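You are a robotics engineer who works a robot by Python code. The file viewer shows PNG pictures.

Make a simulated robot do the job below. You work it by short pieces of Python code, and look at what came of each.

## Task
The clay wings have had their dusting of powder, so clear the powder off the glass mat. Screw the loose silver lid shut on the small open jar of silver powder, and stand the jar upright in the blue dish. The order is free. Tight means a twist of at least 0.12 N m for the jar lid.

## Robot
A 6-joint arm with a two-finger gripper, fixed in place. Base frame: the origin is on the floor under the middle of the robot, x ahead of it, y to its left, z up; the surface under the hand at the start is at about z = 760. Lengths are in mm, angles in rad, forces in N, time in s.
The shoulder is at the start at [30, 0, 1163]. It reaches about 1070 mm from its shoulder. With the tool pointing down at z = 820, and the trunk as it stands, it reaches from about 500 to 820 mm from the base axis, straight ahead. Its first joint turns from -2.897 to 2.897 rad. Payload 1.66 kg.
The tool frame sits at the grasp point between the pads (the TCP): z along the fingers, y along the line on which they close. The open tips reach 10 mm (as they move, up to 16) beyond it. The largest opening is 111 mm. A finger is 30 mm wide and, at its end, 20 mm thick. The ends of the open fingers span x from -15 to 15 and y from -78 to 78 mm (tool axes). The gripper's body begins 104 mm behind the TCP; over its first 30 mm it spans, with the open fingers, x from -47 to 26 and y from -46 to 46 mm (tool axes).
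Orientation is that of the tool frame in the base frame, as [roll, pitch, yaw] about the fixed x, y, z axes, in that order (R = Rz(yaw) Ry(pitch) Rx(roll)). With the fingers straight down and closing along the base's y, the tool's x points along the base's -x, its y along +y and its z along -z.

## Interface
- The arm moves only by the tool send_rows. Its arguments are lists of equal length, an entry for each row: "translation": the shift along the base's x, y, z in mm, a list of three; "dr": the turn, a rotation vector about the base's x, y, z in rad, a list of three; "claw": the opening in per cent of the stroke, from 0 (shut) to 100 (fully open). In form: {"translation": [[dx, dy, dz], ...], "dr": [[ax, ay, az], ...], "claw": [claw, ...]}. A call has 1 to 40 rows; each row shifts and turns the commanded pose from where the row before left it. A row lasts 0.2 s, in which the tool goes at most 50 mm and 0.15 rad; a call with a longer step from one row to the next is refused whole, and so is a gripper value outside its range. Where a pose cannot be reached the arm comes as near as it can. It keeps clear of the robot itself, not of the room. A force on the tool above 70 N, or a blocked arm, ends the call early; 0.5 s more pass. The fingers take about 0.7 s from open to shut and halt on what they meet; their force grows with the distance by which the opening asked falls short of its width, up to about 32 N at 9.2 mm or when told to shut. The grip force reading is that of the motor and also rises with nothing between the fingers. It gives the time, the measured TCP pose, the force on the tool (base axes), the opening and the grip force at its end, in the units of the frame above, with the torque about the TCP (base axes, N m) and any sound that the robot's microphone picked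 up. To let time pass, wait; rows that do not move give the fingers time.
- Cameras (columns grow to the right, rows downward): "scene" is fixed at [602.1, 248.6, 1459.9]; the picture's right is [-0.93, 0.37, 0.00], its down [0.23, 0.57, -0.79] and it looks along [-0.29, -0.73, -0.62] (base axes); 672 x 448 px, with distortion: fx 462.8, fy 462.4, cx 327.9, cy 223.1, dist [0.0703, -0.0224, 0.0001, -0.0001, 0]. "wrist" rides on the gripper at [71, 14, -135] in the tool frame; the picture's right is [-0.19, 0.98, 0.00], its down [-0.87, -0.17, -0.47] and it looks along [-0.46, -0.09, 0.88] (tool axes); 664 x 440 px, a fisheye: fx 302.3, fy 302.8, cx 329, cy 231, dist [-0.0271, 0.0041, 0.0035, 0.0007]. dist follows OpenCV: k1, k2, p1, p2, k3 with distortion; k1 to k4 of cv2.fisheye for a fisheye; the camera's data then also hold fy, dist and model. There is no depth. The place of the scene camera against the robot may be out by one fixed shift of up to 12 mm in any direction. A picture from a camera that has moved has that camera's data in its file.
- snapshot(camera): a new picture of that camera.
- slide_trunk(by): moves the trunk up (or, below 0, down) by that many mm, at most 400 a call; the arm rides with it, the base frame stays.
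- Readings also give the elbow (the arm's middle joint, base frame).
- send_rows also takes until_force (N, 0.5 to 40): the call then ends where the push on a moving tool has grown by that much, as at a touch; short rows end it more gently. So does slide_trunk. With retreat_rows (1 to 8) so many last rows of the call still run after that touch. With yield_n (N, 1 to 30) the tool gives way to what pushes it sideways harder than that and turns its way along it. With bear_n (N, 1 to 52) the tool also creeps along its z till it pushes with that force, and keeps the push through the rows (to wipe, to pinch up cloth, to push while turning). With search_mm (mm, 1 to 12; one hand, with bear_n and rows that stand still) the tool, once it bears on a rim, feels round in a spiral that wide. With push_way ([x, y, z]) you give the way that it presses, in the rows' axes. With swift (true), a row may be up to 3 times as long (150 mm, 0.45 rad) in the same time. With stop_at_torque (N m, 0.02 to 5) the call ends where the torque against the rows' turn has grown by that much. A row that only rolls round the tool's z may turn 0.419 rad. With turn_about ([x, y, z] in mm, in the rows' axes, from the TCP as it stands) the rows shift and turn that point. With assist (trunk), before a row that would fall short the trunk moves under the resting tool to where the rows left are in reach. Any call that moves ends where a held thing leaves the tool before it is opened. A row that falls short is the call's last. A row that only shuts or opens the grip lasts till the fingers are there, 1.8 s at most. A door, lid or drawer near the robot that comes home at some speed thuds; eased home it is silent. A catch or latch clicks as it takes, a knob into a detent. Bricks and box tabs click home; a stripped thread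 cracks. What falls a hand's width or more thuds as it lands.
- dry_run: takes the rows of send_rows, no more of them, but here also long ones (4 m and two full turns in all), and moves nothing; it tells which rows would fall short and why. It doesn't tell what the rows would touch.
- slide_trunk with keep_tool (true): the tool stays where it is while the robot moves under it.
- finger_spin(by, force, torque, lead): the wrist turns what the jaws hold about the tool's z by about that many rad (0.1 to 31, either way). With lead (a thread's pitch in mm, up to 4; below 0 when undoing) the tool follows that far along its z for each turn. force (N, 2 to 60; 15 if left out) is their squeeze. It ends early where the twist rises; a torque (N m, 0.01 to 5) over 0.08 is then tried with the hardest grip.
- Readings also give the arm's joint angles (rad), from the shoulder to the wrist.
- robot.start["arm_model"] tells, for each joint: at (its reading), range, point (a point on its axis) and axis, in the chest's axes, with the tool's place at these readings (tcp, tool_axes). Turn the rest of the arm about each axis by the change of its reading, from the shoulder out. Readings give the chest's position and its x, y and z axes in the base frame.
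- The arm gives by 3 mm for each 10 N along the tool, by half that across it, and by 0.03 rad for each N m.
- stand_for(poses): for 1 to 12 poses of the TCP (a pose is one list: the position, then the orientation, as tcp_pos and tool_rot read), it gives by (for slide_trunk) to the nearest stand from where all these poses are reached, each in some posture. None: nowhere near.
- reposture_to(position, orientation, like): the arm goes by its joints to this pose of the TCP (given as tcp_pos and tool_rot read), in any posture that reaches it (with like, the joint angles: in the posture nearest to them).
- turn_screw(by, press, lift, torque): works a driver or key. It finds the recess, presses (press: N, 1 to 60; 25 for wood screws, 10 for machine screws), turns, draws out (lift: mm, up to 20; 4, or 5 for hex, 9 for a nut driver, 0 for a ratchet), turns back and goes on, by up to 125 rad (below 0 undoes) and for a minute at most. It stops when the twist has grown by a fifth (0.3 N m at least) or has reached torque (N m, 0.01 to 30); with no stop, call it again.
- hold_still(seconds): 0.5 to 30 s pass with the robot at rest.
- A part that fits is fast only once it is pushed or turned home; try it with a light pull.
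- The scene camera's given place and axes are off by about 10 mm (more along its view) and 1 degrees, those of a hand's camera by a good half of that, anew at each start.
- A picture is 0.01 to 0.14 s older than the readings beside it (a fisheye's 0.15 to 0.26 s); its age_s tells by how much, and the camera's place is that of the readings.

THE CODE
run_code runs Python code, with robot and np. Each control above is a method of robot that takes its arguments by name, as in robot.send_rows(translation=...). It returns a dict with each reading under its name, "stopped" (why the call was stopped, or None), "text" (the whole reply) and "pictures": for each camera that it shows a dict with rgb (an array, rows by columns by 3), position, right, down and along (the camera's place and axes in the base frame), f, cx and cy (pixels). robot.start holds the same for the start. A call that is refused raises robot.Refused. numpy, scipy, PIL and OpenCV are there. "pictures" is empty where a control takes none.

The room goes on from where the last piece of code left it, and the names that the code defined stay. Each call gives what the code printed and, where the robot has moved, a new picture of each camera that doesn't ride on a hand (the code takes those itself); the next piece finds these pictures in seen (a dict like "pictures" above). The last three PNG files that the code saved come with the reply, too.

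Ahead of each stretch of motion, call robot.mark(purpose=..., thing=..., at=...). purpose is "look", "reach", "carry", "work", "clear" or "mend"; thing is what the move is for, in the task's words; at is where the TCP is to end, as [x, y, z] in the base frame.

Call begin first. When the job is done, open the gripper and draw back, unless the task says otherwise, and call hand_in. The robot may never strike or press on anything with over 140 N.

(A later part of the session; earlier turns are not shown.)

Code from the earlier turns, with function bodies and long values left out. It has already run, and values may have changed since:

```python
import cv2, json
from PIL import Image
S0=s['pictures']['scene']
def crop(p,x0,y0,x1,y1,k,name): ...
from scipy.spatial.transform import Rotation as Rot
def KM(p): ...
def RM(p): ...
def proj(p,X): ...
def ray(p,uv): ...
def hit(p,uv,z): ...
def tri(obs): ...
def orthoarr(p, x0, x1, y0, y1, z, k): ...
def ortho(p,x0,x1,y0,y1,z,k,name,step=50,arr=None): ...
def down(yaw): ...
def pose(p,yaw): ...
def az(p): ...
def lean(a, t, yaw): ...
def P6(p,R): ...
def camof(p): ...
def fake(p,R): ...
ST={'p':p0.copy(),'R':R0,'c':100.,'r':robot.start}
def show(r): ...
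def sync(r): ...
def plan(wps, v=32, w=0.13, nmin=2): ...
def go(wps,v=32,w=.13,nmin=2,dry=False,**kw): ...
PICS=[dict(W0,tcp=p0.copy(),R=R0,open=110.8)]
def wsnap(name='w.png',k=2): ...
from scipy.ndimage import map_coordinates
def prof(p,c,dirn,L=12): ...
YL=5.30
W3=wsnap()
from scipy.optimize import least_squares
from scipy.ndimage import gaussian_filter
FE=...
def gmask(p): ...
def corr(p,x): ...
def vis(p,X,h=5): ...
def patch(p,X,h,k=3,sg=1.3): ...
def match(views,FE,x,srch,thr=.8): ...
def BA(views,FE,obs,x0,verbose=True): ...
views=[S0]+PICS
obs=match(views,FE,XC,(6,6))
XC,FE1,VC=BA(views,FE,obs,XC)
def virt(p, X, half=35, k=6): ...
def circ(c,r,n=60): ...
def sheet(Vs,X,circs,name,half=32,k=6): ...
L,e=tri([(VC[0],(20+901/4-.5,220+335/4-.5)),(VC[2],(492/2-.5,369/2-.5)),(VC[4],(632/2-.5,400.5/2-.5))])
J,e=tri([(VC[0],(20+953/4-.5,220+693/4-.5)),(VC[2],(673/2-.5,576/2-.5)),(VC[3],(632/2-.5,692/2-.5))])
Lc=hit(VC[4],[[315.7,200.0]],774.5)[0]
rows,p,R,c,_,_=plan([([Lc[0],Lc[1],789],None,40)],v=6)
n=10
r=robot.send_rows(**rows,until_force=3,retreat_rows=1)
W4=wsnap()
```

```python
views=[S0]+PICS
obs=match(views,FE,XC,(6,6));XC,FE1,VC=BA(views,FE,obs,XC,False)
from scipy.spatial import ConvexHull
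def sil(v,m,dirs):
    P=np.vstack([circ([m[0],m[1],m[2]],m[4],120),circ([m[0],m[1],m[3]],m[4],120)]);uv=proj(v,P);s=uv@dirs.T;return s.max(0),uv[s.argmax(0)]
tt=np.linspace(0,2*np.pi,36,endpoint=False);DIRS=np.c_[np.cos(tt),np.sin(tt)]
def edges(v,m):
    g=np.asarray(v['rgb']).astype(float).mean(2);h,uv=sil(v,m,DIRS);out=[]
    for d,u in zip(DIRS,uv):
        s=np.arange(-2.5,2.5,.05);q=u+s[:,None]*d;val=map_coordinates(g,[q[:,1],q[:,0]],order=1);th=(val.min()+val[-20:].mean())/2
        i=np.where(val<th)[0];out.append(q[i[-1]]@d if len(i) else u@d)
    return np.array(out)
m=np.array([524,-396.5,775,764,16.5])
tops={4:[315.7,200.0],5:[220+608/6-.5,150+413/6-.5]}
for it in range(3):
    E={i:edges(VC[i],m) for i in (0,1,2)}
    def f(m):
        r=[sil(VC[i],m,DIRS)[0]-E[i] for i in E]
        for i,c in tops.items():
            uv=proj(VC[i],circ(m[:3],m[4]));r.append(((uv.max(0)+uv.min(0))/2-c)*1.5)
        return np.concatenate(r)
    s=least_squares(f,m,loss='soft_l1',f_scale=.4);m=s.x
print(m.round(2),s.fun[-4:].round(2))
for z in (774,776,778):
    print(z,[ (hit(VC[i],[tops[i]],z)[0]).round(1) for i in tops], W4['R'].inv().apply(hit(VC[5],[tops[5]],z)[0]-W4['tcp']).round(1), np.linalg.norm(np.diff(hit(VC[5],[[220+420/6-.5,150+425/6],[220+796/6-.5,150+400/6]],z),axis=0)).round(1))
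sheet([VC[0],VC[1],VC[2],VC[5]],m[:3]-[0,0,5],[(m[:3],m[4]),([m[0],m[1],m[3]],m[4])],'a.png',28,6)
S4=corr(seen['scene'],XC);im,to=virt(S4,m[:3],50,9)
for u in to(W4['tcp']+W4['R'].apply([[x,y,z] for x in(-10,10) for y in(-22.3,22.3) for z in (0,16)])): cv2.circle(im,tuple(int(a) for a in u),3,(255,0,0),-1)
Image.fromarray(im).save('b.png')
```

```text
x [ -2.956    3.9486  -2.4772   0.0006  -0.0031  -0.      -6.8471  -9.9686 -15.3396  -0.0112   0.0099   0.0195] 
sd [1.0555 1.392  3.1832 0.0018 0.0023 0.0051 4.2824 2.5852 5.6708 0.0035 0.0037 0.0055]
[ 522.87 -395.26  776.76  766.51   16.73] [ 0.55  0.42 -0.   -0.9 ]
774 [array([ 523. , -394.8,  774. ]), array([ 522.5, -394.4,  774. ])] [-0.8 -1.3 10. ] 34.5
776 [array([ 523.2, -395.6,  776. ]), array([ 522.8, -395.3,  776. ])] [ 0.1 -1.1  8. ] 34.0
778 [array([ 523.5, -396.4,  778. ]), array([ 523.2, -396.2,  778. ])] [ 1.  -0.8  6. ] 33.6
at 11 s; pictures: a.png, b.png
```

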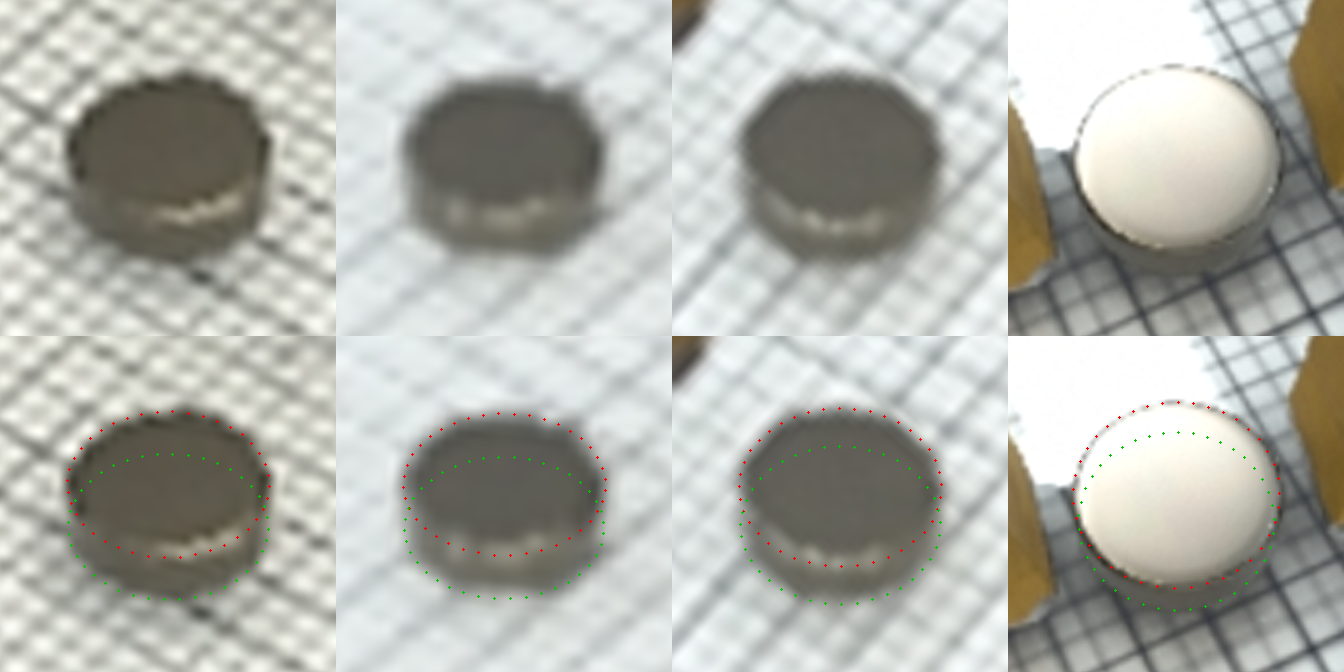

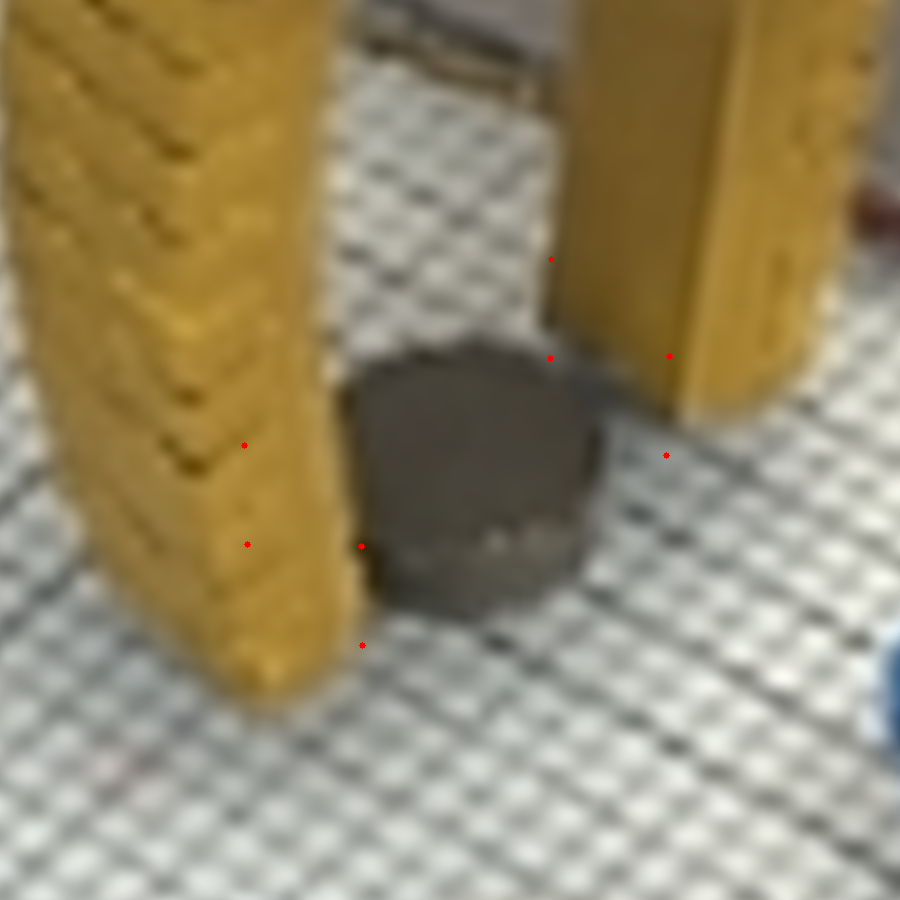

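```python
def rows(tr,dr=None,c=None,**kw):
    n=len(tr);dr=dr if dr is not None else [[0,0,0]]*n;c=ST['c'] if c is None else c
    c=[float(c)]*n if np.isscalar(c) else list(map(float,c))
    r=robot.send_rows(translation=np.array(tr,float).tolist(),dr=np.array(dr,float).tolist(),claw=c,**kw);sync(r);ST['c']=c[-1]
    print('\n'.join(l for l in r['text'].split('\n') if not l.startswith(('chest axes','trunk tr','elbow'))));return r
r=rows([[0.4,0.2,-1.2],[0,0,0],[0,0,0]],c=[36,28,0])
W5=wsnap()
crop(W5,220,150,440,280,6,'c.png')
```

```text
time_s: 13.7
tcp_pos: [522.8, -395.1, 785.9]
tool_rot: [-3.139, -0.002, -0.987]
wrist_force: [0.5, -0.2, 6.1]
mean force: [0.05, -0.26, 3.89]
torque: [0.0, -0.02, 0.01]
opening: 22.7
gripper_force: 33.8
joint angles: [0.677, 0.881, 0.0, 2.363, 0.002, 1.567, -2.833]
joints allow a turn about the tool's z of: [5.76, -0.175]
chest position: [-0.7, 1.6, 1042.9]
pic 5
at 14 s; pictures: scene, w.png, c.png
```

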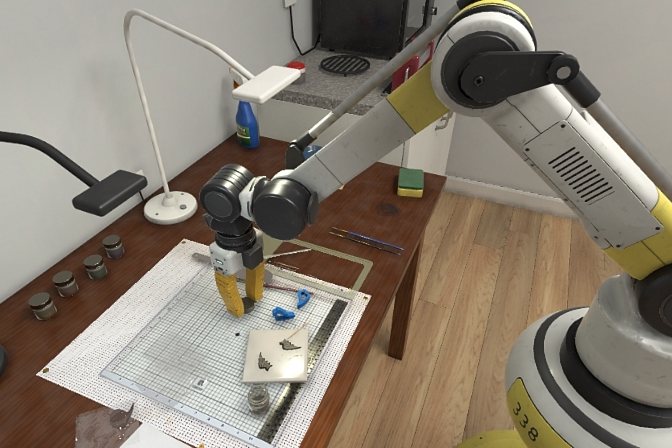

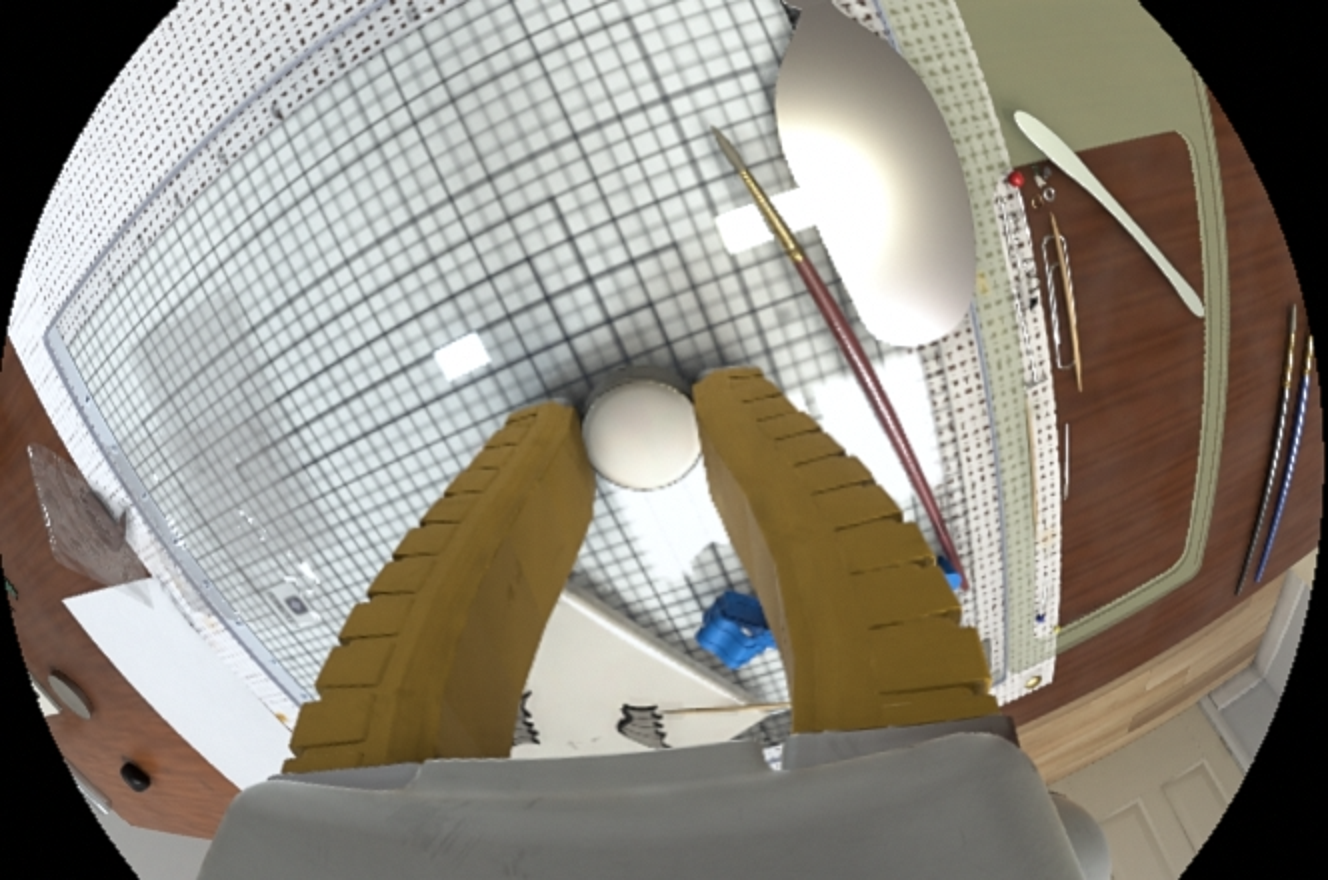

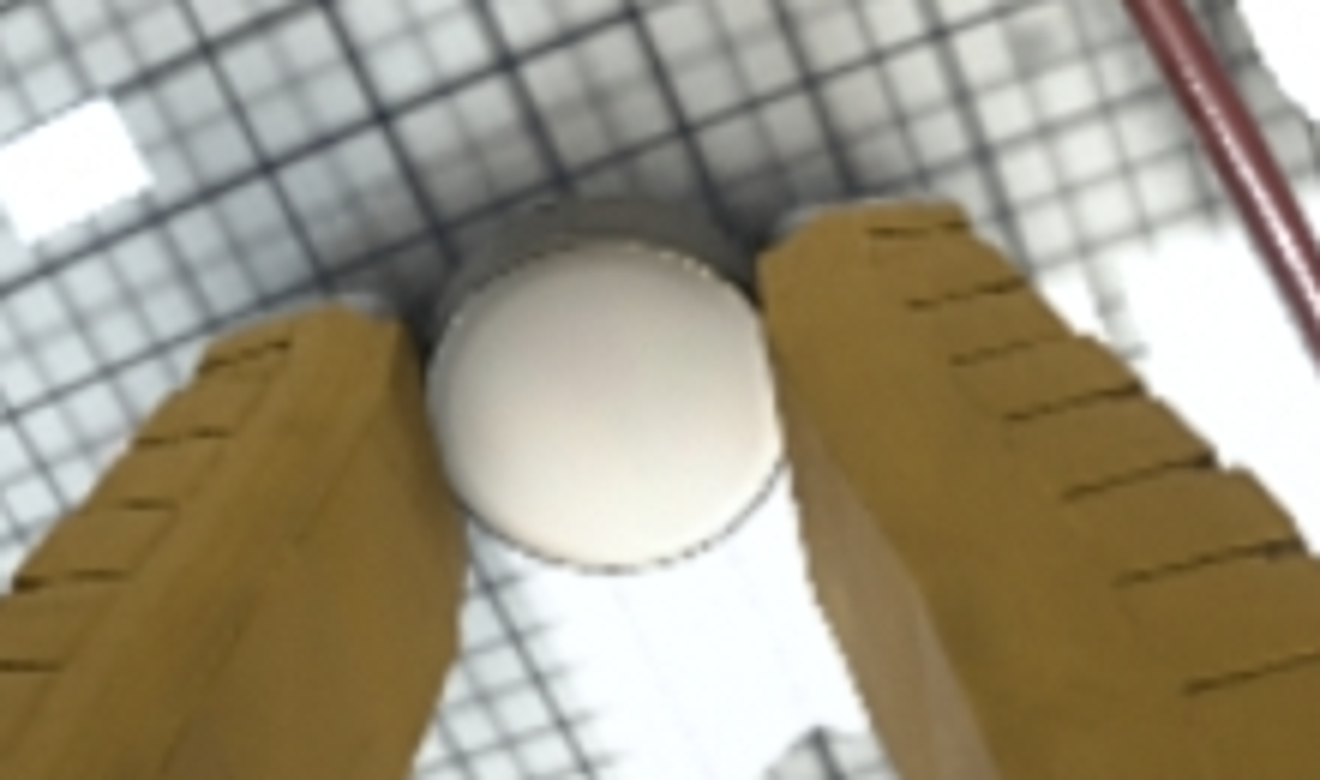

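```python
YJ=np.pi+az([547,-183])+2.93
robot.mark(purpose='carry',thing='silver lid',at=[547,-183,820])
go([([524,-388,822],down(YL+.03)),([524,-300,848],down(YL+.2)),([521,-182,846],down(YJ-.015))],v=26)
W6=wsnap()
crop(W6,220,90,440,270,6,'c.png')
```

```text
{'stopped': None, 'time_s': 16.6, 'tcp_pos': [521.7, -182.0, 844.7], 'tool_rot': [3.141, 0.001, -0.567], 'wrist_force': [-0.4, -0.1, -0.3], 'torque': [0.02, 0.04, 0.0], 'opening': 21.8, 'gripper_force': 33.0, 'joint angles': [0.353, 0.569, 0.0, 2.442, -0.002, 1.573, -2.927], 'elbow': [217.8, -66.7, 1358.2], 'trunk travel left (down, up)': [-41.0, 549.0]}
{"joints allow a turn about the tool's z of": [5.934, 0.0]}
pic 6
at 17 s; pictures: scene, w.png, c.png
```

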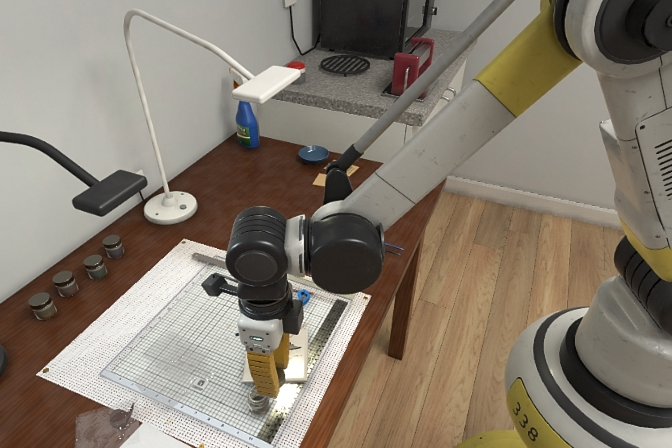

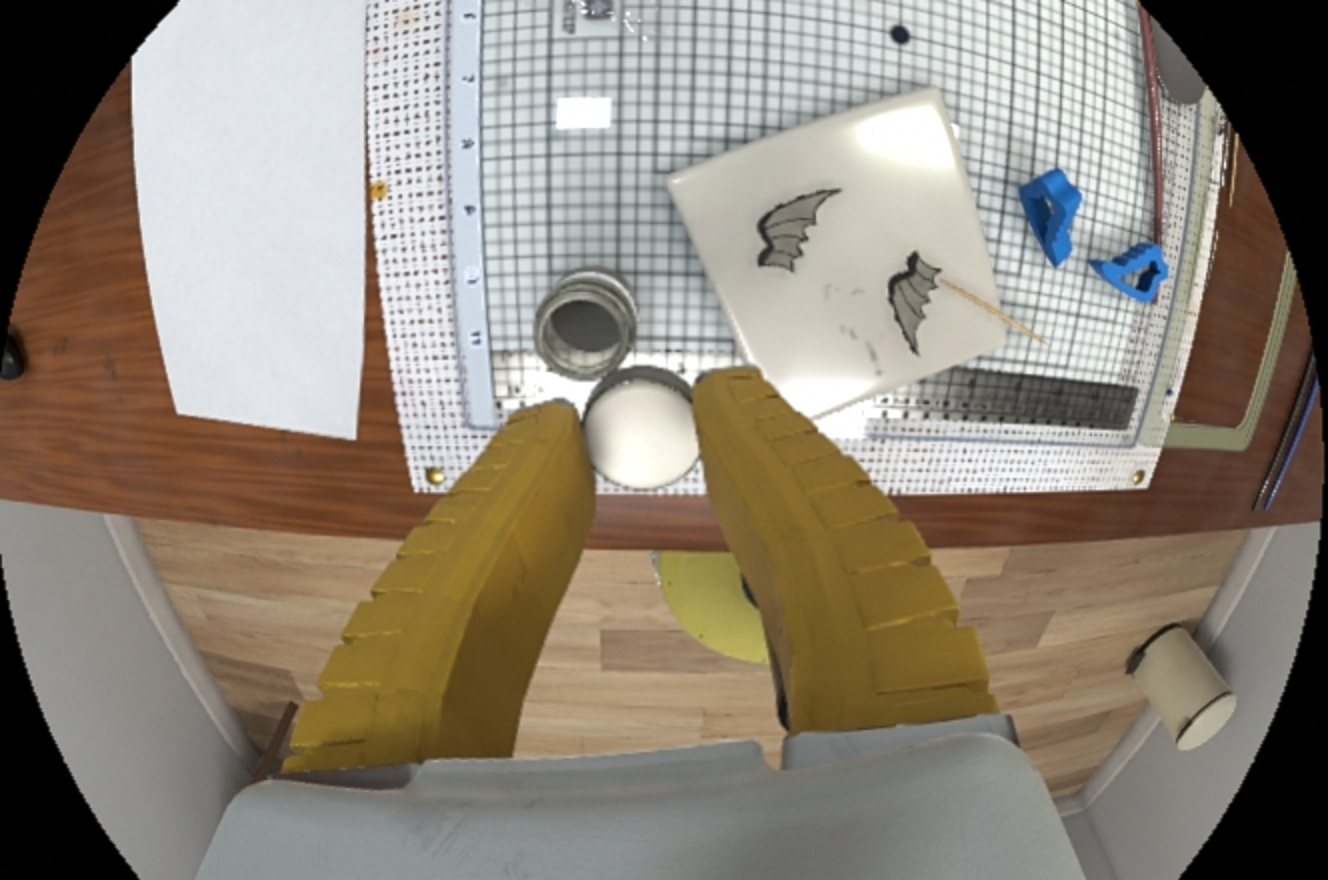

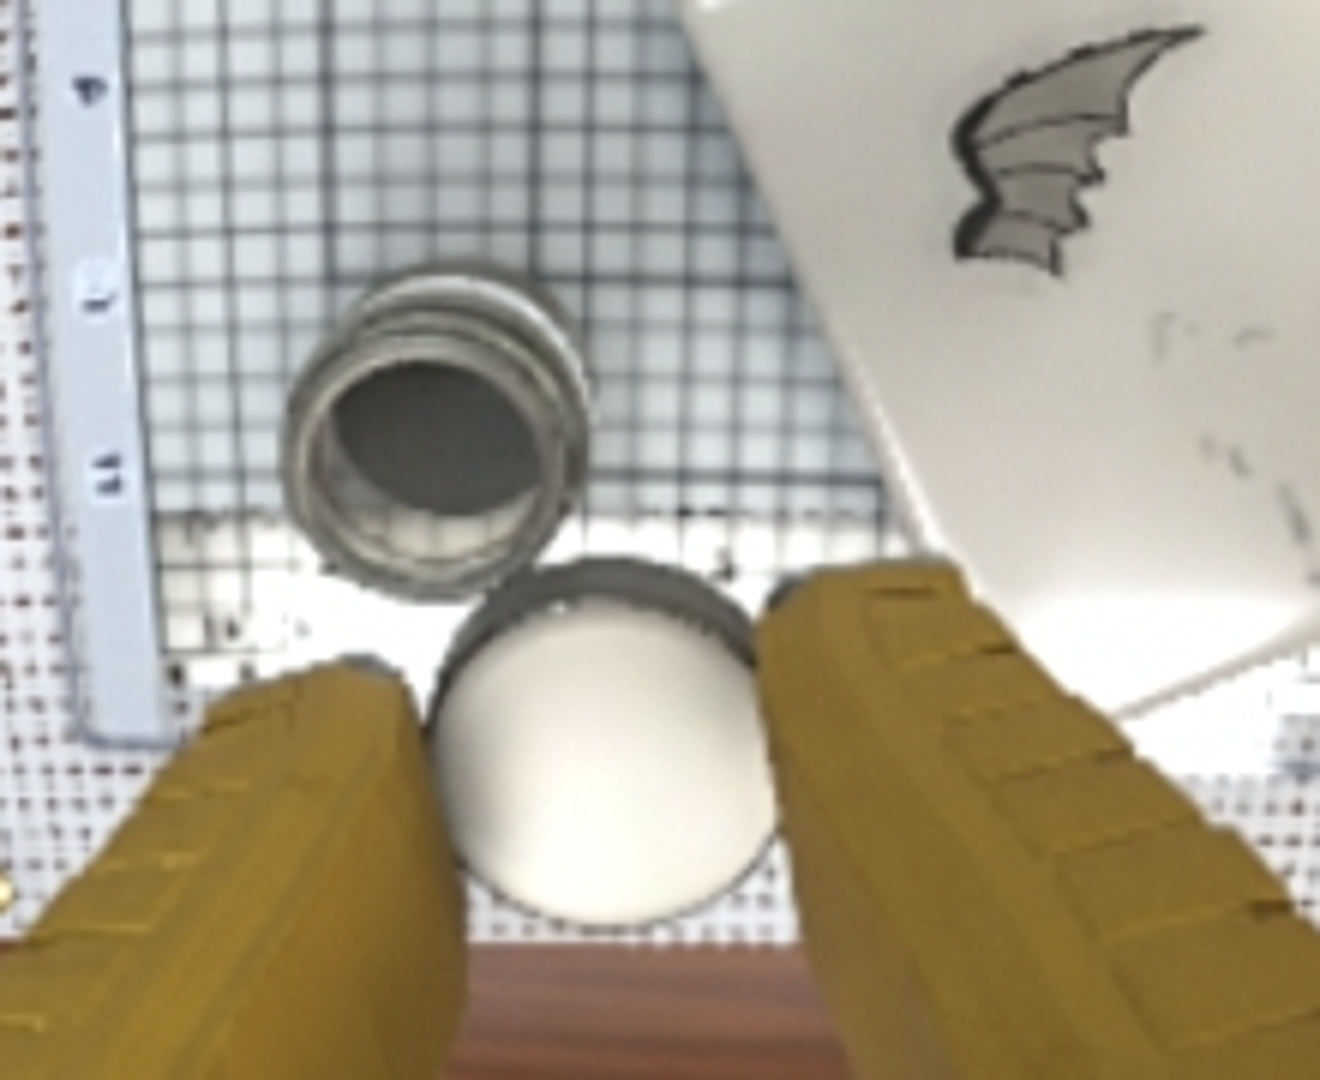

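```python
views=[S0]+PICS
obs=match(views,FE,XC,(6,6));XC,FE1,VC=BA(views,FE,obs,XC,False)
print({k:np.round(FE1[k],1) for k in('dot','gem','yel','tack1','tack3','wing1','wing2','ruler')})
J,e=tri([(VC[0],(20+953/4-.5,220+693/4-.5)),(VC[7],(291.5,167.2)),(VC[3],(632/2-.5,695/2-.5))]);print(J,e)
for z in (801,803,805,807): print(hit(VC[7],[[291.5,167.2]],z).round(1))
for d in (8,9,10): print(W6['R'].inv().apply(hit(VC[7],[[321.5,216.5]],W6['tcp'][2]-d)[0]-W6['tcp']).round(1))
J=hit(VC[7],[[291.5,167.2]],804)[0]
sheet([VC[0],VC[2],VC[3],VC[7]],J-[0,0,15],[(J,14.5),([J[0],J[1],766],16.5)],'b.png',30,6)
```

```text
x [ -2.1538   4.1494  -3.2703   0.0021  -0.004   -0.0005  -6.1407  -7.4898 -13.5593  -0.0119   0.0101   0.0203] 
sd [0.9105 1.1136 2.7172 0.0015 0.0018 0.0035 3.488  2.0508 4.7246 0.0032 0.0036 0.0038]
{'dot': array([ 549.5, -343.6,  763.2]), 'gem': array([ 629. , -264.4,  763.5]), 'yel': array([ 641.4, -162.8,  761. ]), 'tack1': array([ 290.6, -343.2,  761.1]), 'tack3': array([545, -84, 762]), 'wing1': array([ 474.9, -272.3,  773.9]), 'wing2': array([ 522.8, -259.3,  774.2]), 'ruler': array([ 548, -134,  765])}
[ 547.2 -181.   802.9] [1.0, 0.5, 1.2]
[[ 547.4 -180.5  801. ]]
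[[ 547.6 -181.1  803. ]]
[[ 547.8 -181.7  805. ]]
[[ 548.1 -182.3  807. ]]
[0.3 0.8 8. ]
[-0.2  0.7  9. ]
[-0.7  0.6 10. ]
at 17 s; pictures: b.png
```

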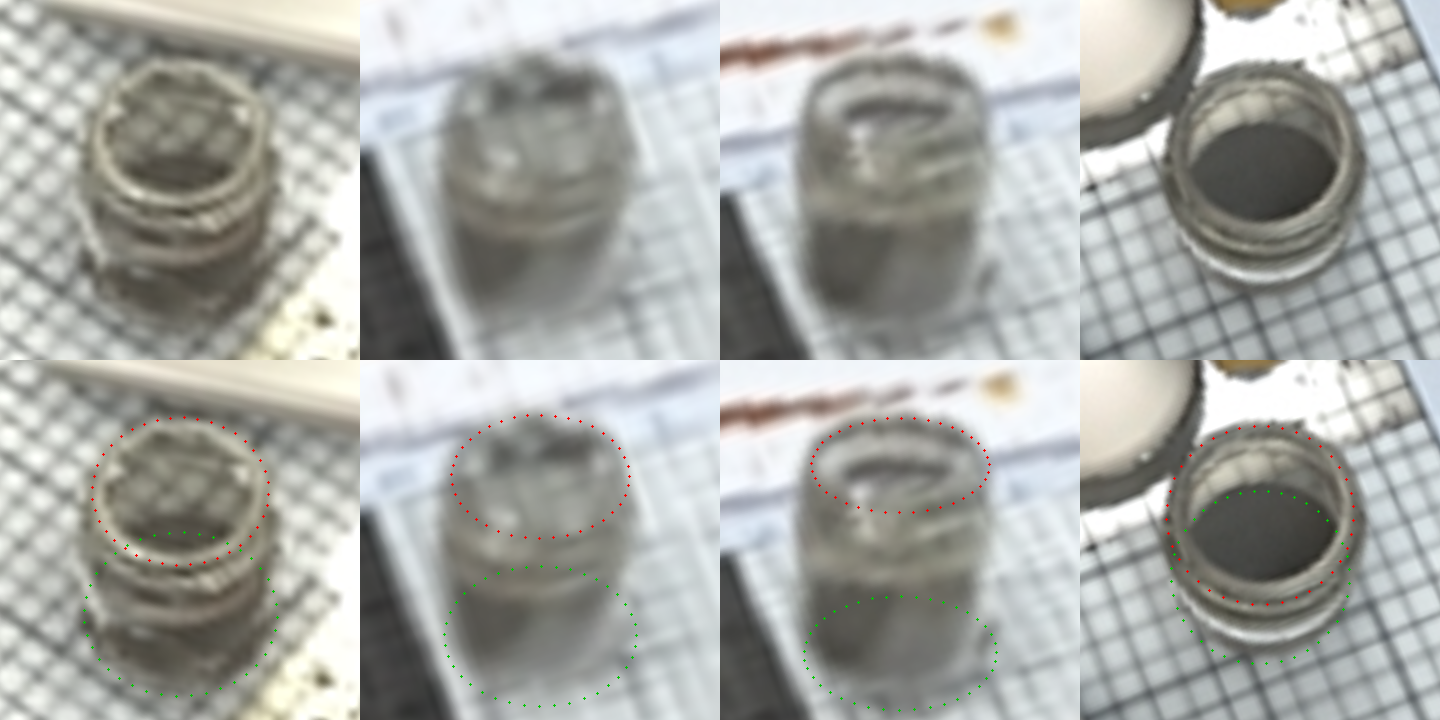

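```python
T=np.array([548.2,-180.9]);YJ=np.pi+az(T)+2.90
robot.mark(purpose='carry',thing='silver lid',at=[548.2,-180.9,818])
r=go([([545,-181,837],down(YJ)),([*T,828],down(YJ))],v=9)
W7=wsnap();crop(W7,220,120,440,280,6,'b.png')
err=T-np.array(r['tcp_pos'][:2]);print(err)
r=rows([[err[0],err[1],-1]]+[[0,0,-1]]*15,until_force=3)
W8=wsnap();crop(W8,220,120,440,280,6,'c.png')
```

```text
{'stopped': None, 'time_s': 18.2, 'tcp_pos': [548.9, -182.1, 825.8], 'tool_rot': [3.137, 0.003, -0.577], 'wrist_force': [0.0, 1.4, 0.1], 'torque': [0.0, -0.01, 0.0], 'opening': 21.6, 'gripper_force': 32.2, 'joint angles': [0.335, 0.654, 0.0, 2.442, -0.002, 1.574, -2.901], 'elbow': [244.0, -76.7, 1339.0], 'trunk travel left (down, up)': [-41.0, 549.0]}
{"joints allow a turn about the tool's z of": [5.76, 0.0]}
pic 7
[-0.7  1.2]
time_s: 20.6
tcp_pos: [548.2, -180.4, 820.4]
tool_rot: [3.137, 0.003, -0.577]
wrist_force: [-0.4, 0.7, 0.8]
torque: [0.0, -0.01, -0.02]
opening: 22.1
gripper_force: 33.0
joint angles: [0.333, 0.665, 0.0, 2.457, -0.002, 1.574, -2.899]
joints allow a turn about the tool's z of: [5.76, 0.0]
chest position: [-0.4, 1.4, 1042.9]
stopped in row 9: the force on the tool changed by as much as was asked; the commanded pose now lies on the row's line, as far along as the tool got
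pic 8
at 21 s; pictures: scene, b.png, w.png, c.png
```

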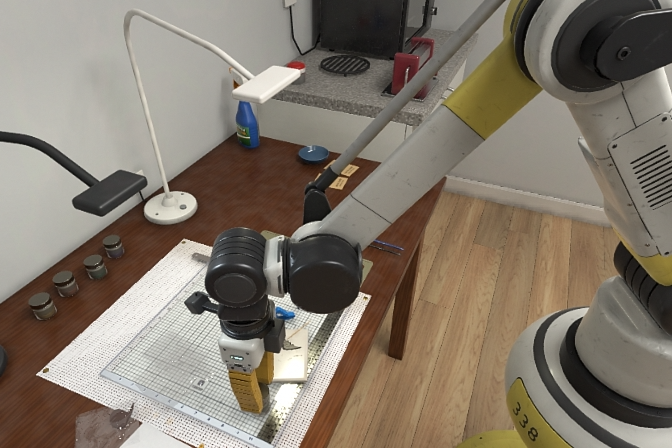

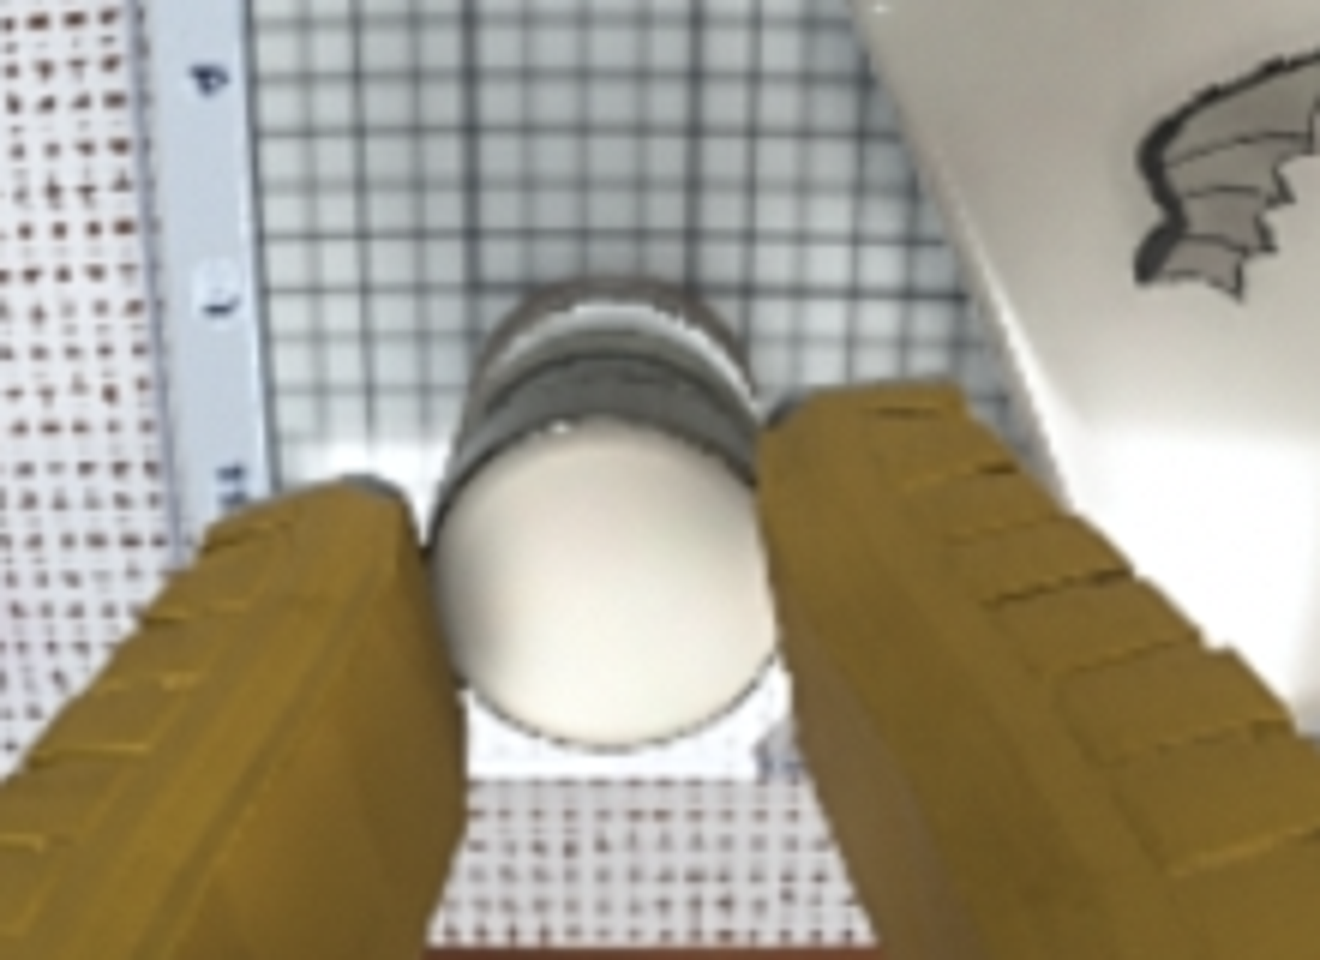

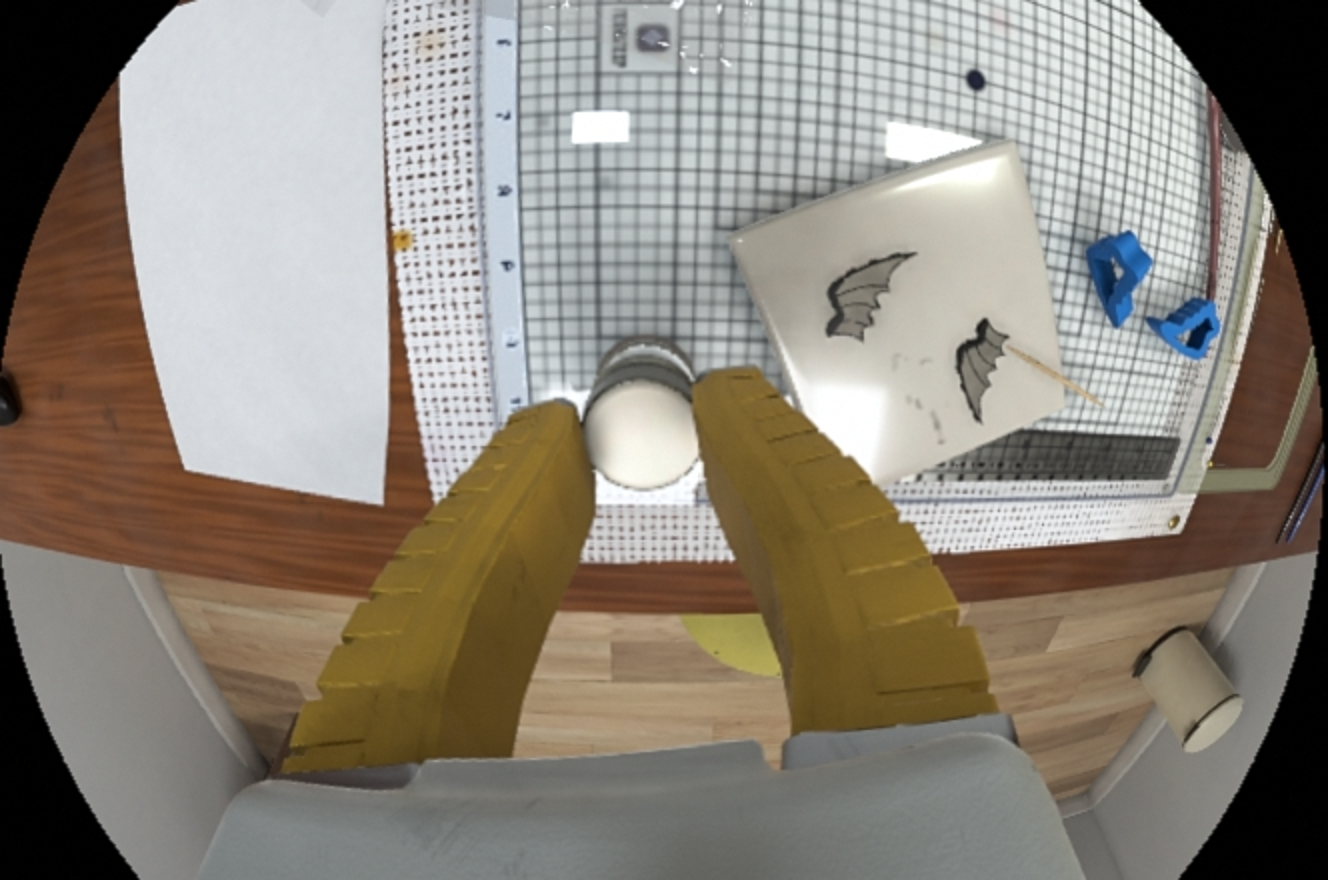

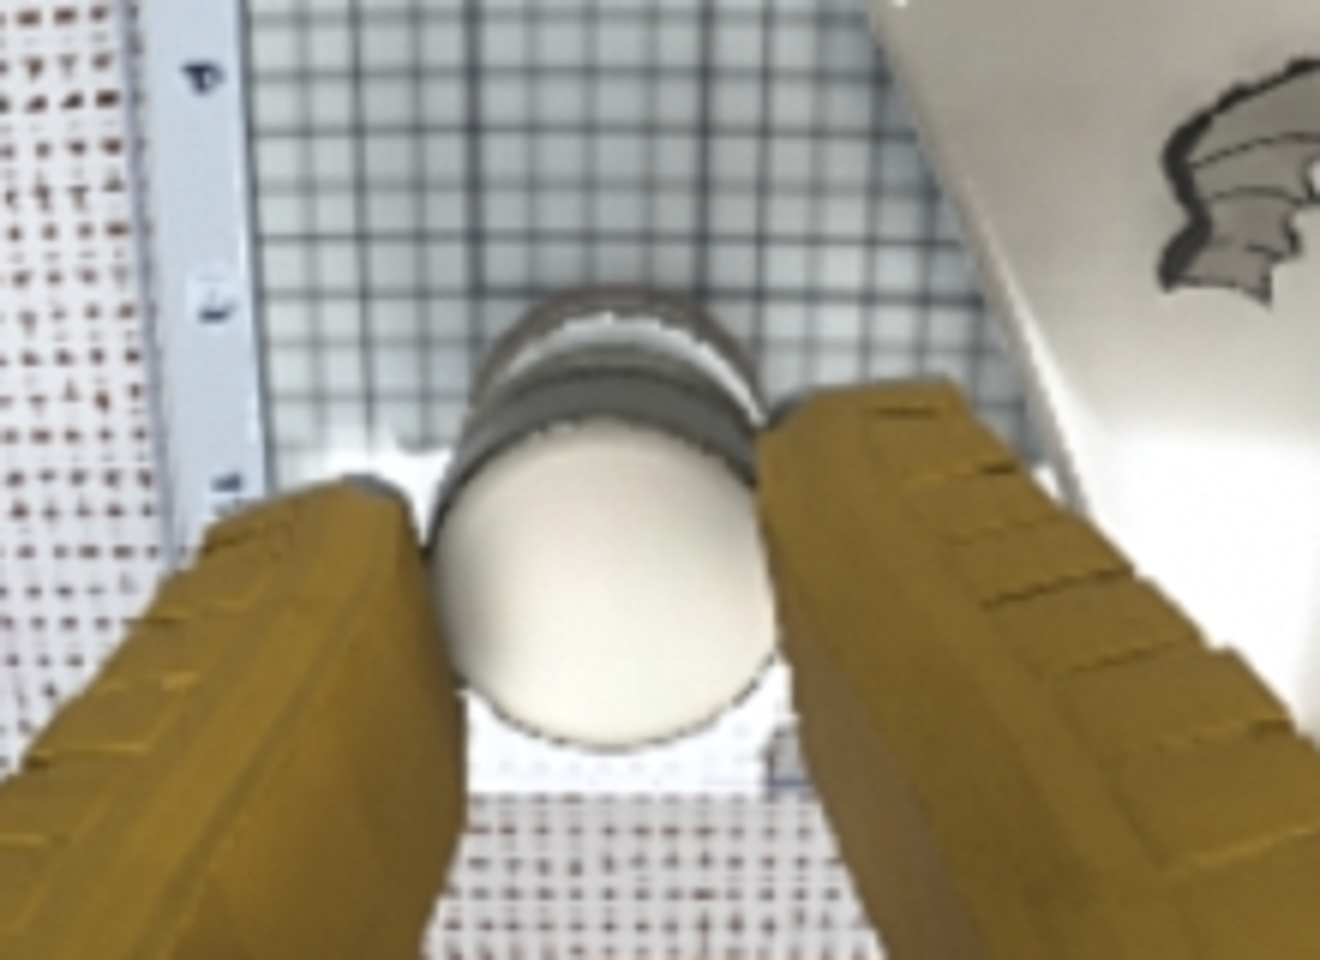

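```python
robot.mark(purpose='work',thing='silver lid',at=[548.2,-180.6,816])
dr=[[0,0,0]]*2+[[0,0,-.1]]+[[0,0,-.25]]*11
r=rows([[0,0,0]]*len(dr),dr,bear_n=12,stop_at_torque=.15)
W9=wsnap();crop(W9,220,120,440,280,6,'c.png')
```

```text
time_s: 23.9
tcp_pos: [546.1, -180.7, 818.6]
tool_rot: [3.141, 0.008, 2.856]
wrist_force: [1.2, -1.2, 9.4]
torque: [-0.04, 0.02, 0.05]
opening: 22.8
gripper_force: 34.5
joint angles: [0.335, 0.665, 0.0, 2.466, 0.0, 1.566, -0.049]
joints allow a turn about the tool's z of: [2.967, -2.967]
chest position: [-0.8, 1.6, 1042.9]
pic 9
at 24 s; pictures: scene, w.png, c.png
```

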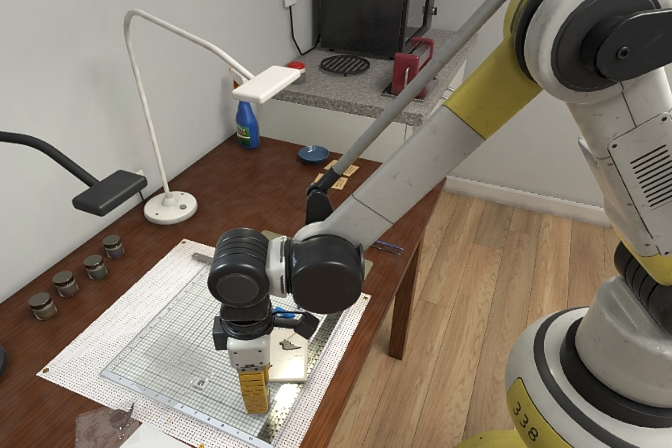

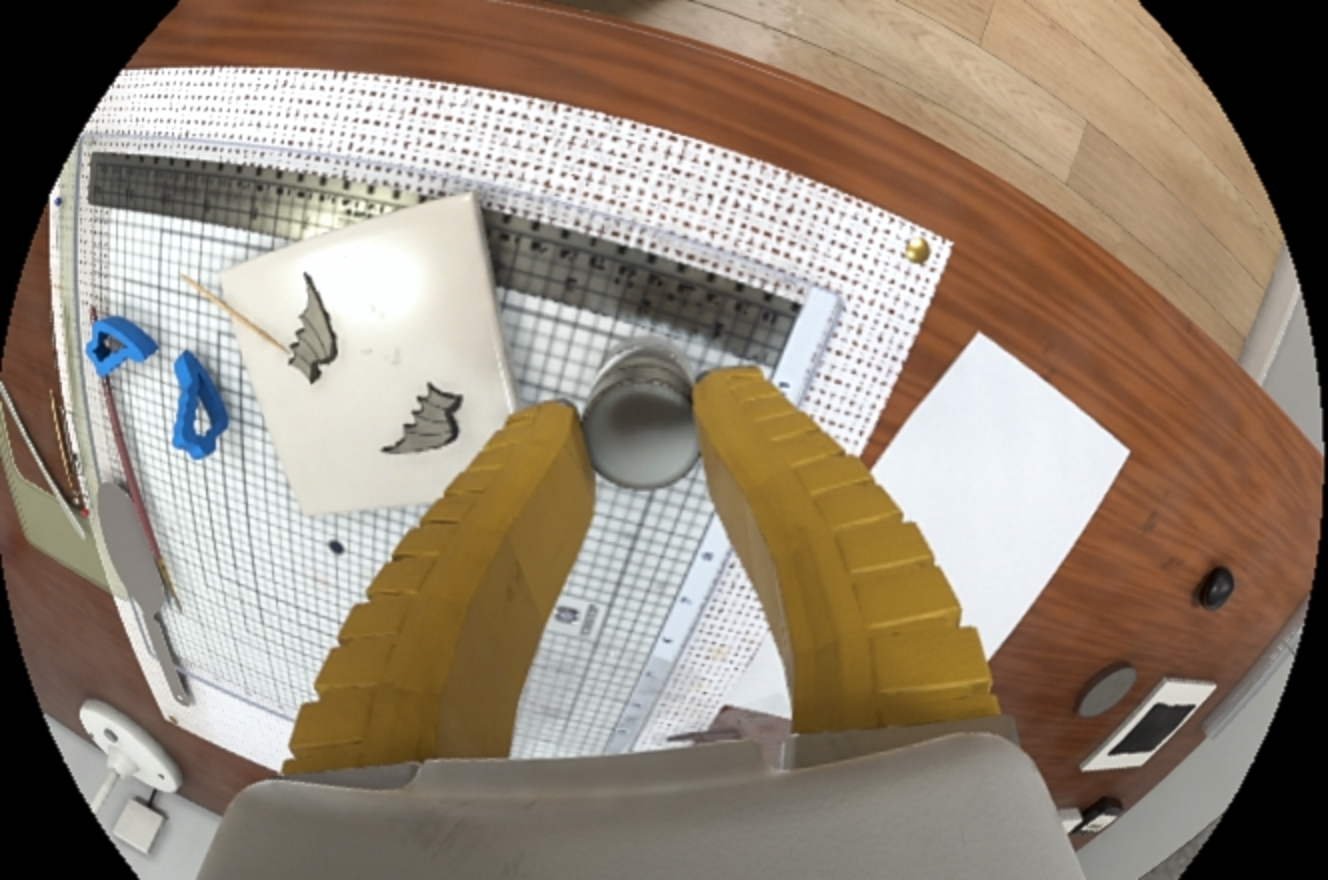

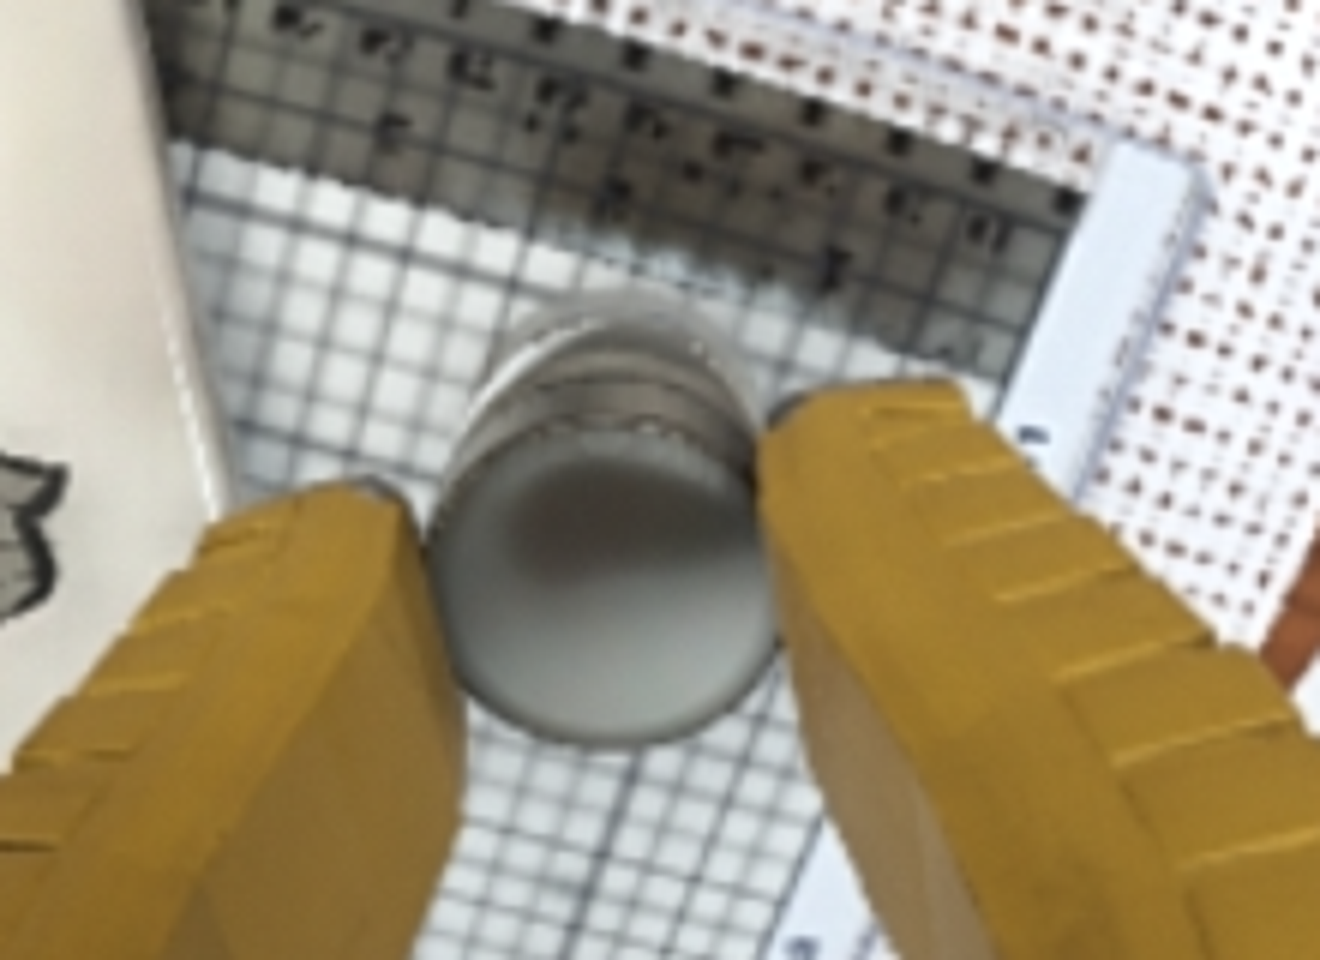

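```python
dr=[[0,0,-.08]]+[[0,0,-.165]]*17+[[0,0,-.06]]
r=rows([[0,0,0]]*len(dr),dr,bear_n=22,stop_at_torque=.17)
W10=wsnap();crop(W10,220,120,440,280,6,'c.png')
```

```text
time_s: 28.1
tcp_pos: [547.0, -179.8, 815.7]
tool_rot: [-3.139, 0.001, -0.082]
wrist_force: [1.5, -0.2, 21.7]
torque: [-0.03, -0.07, -0.02]
opening: 26.8
gripper_force: 33.8
joint angles: [0.335, 0.675, 0.0, 2.47, 0.0, 1.573, 2.889]
joints allow a turn about the tool's z of: [0.0, -5.76]
chest position: [-0.4, 0.7, 1043.2]
pic 10
at 28 s; pictures: scene, w.png, c.png
```

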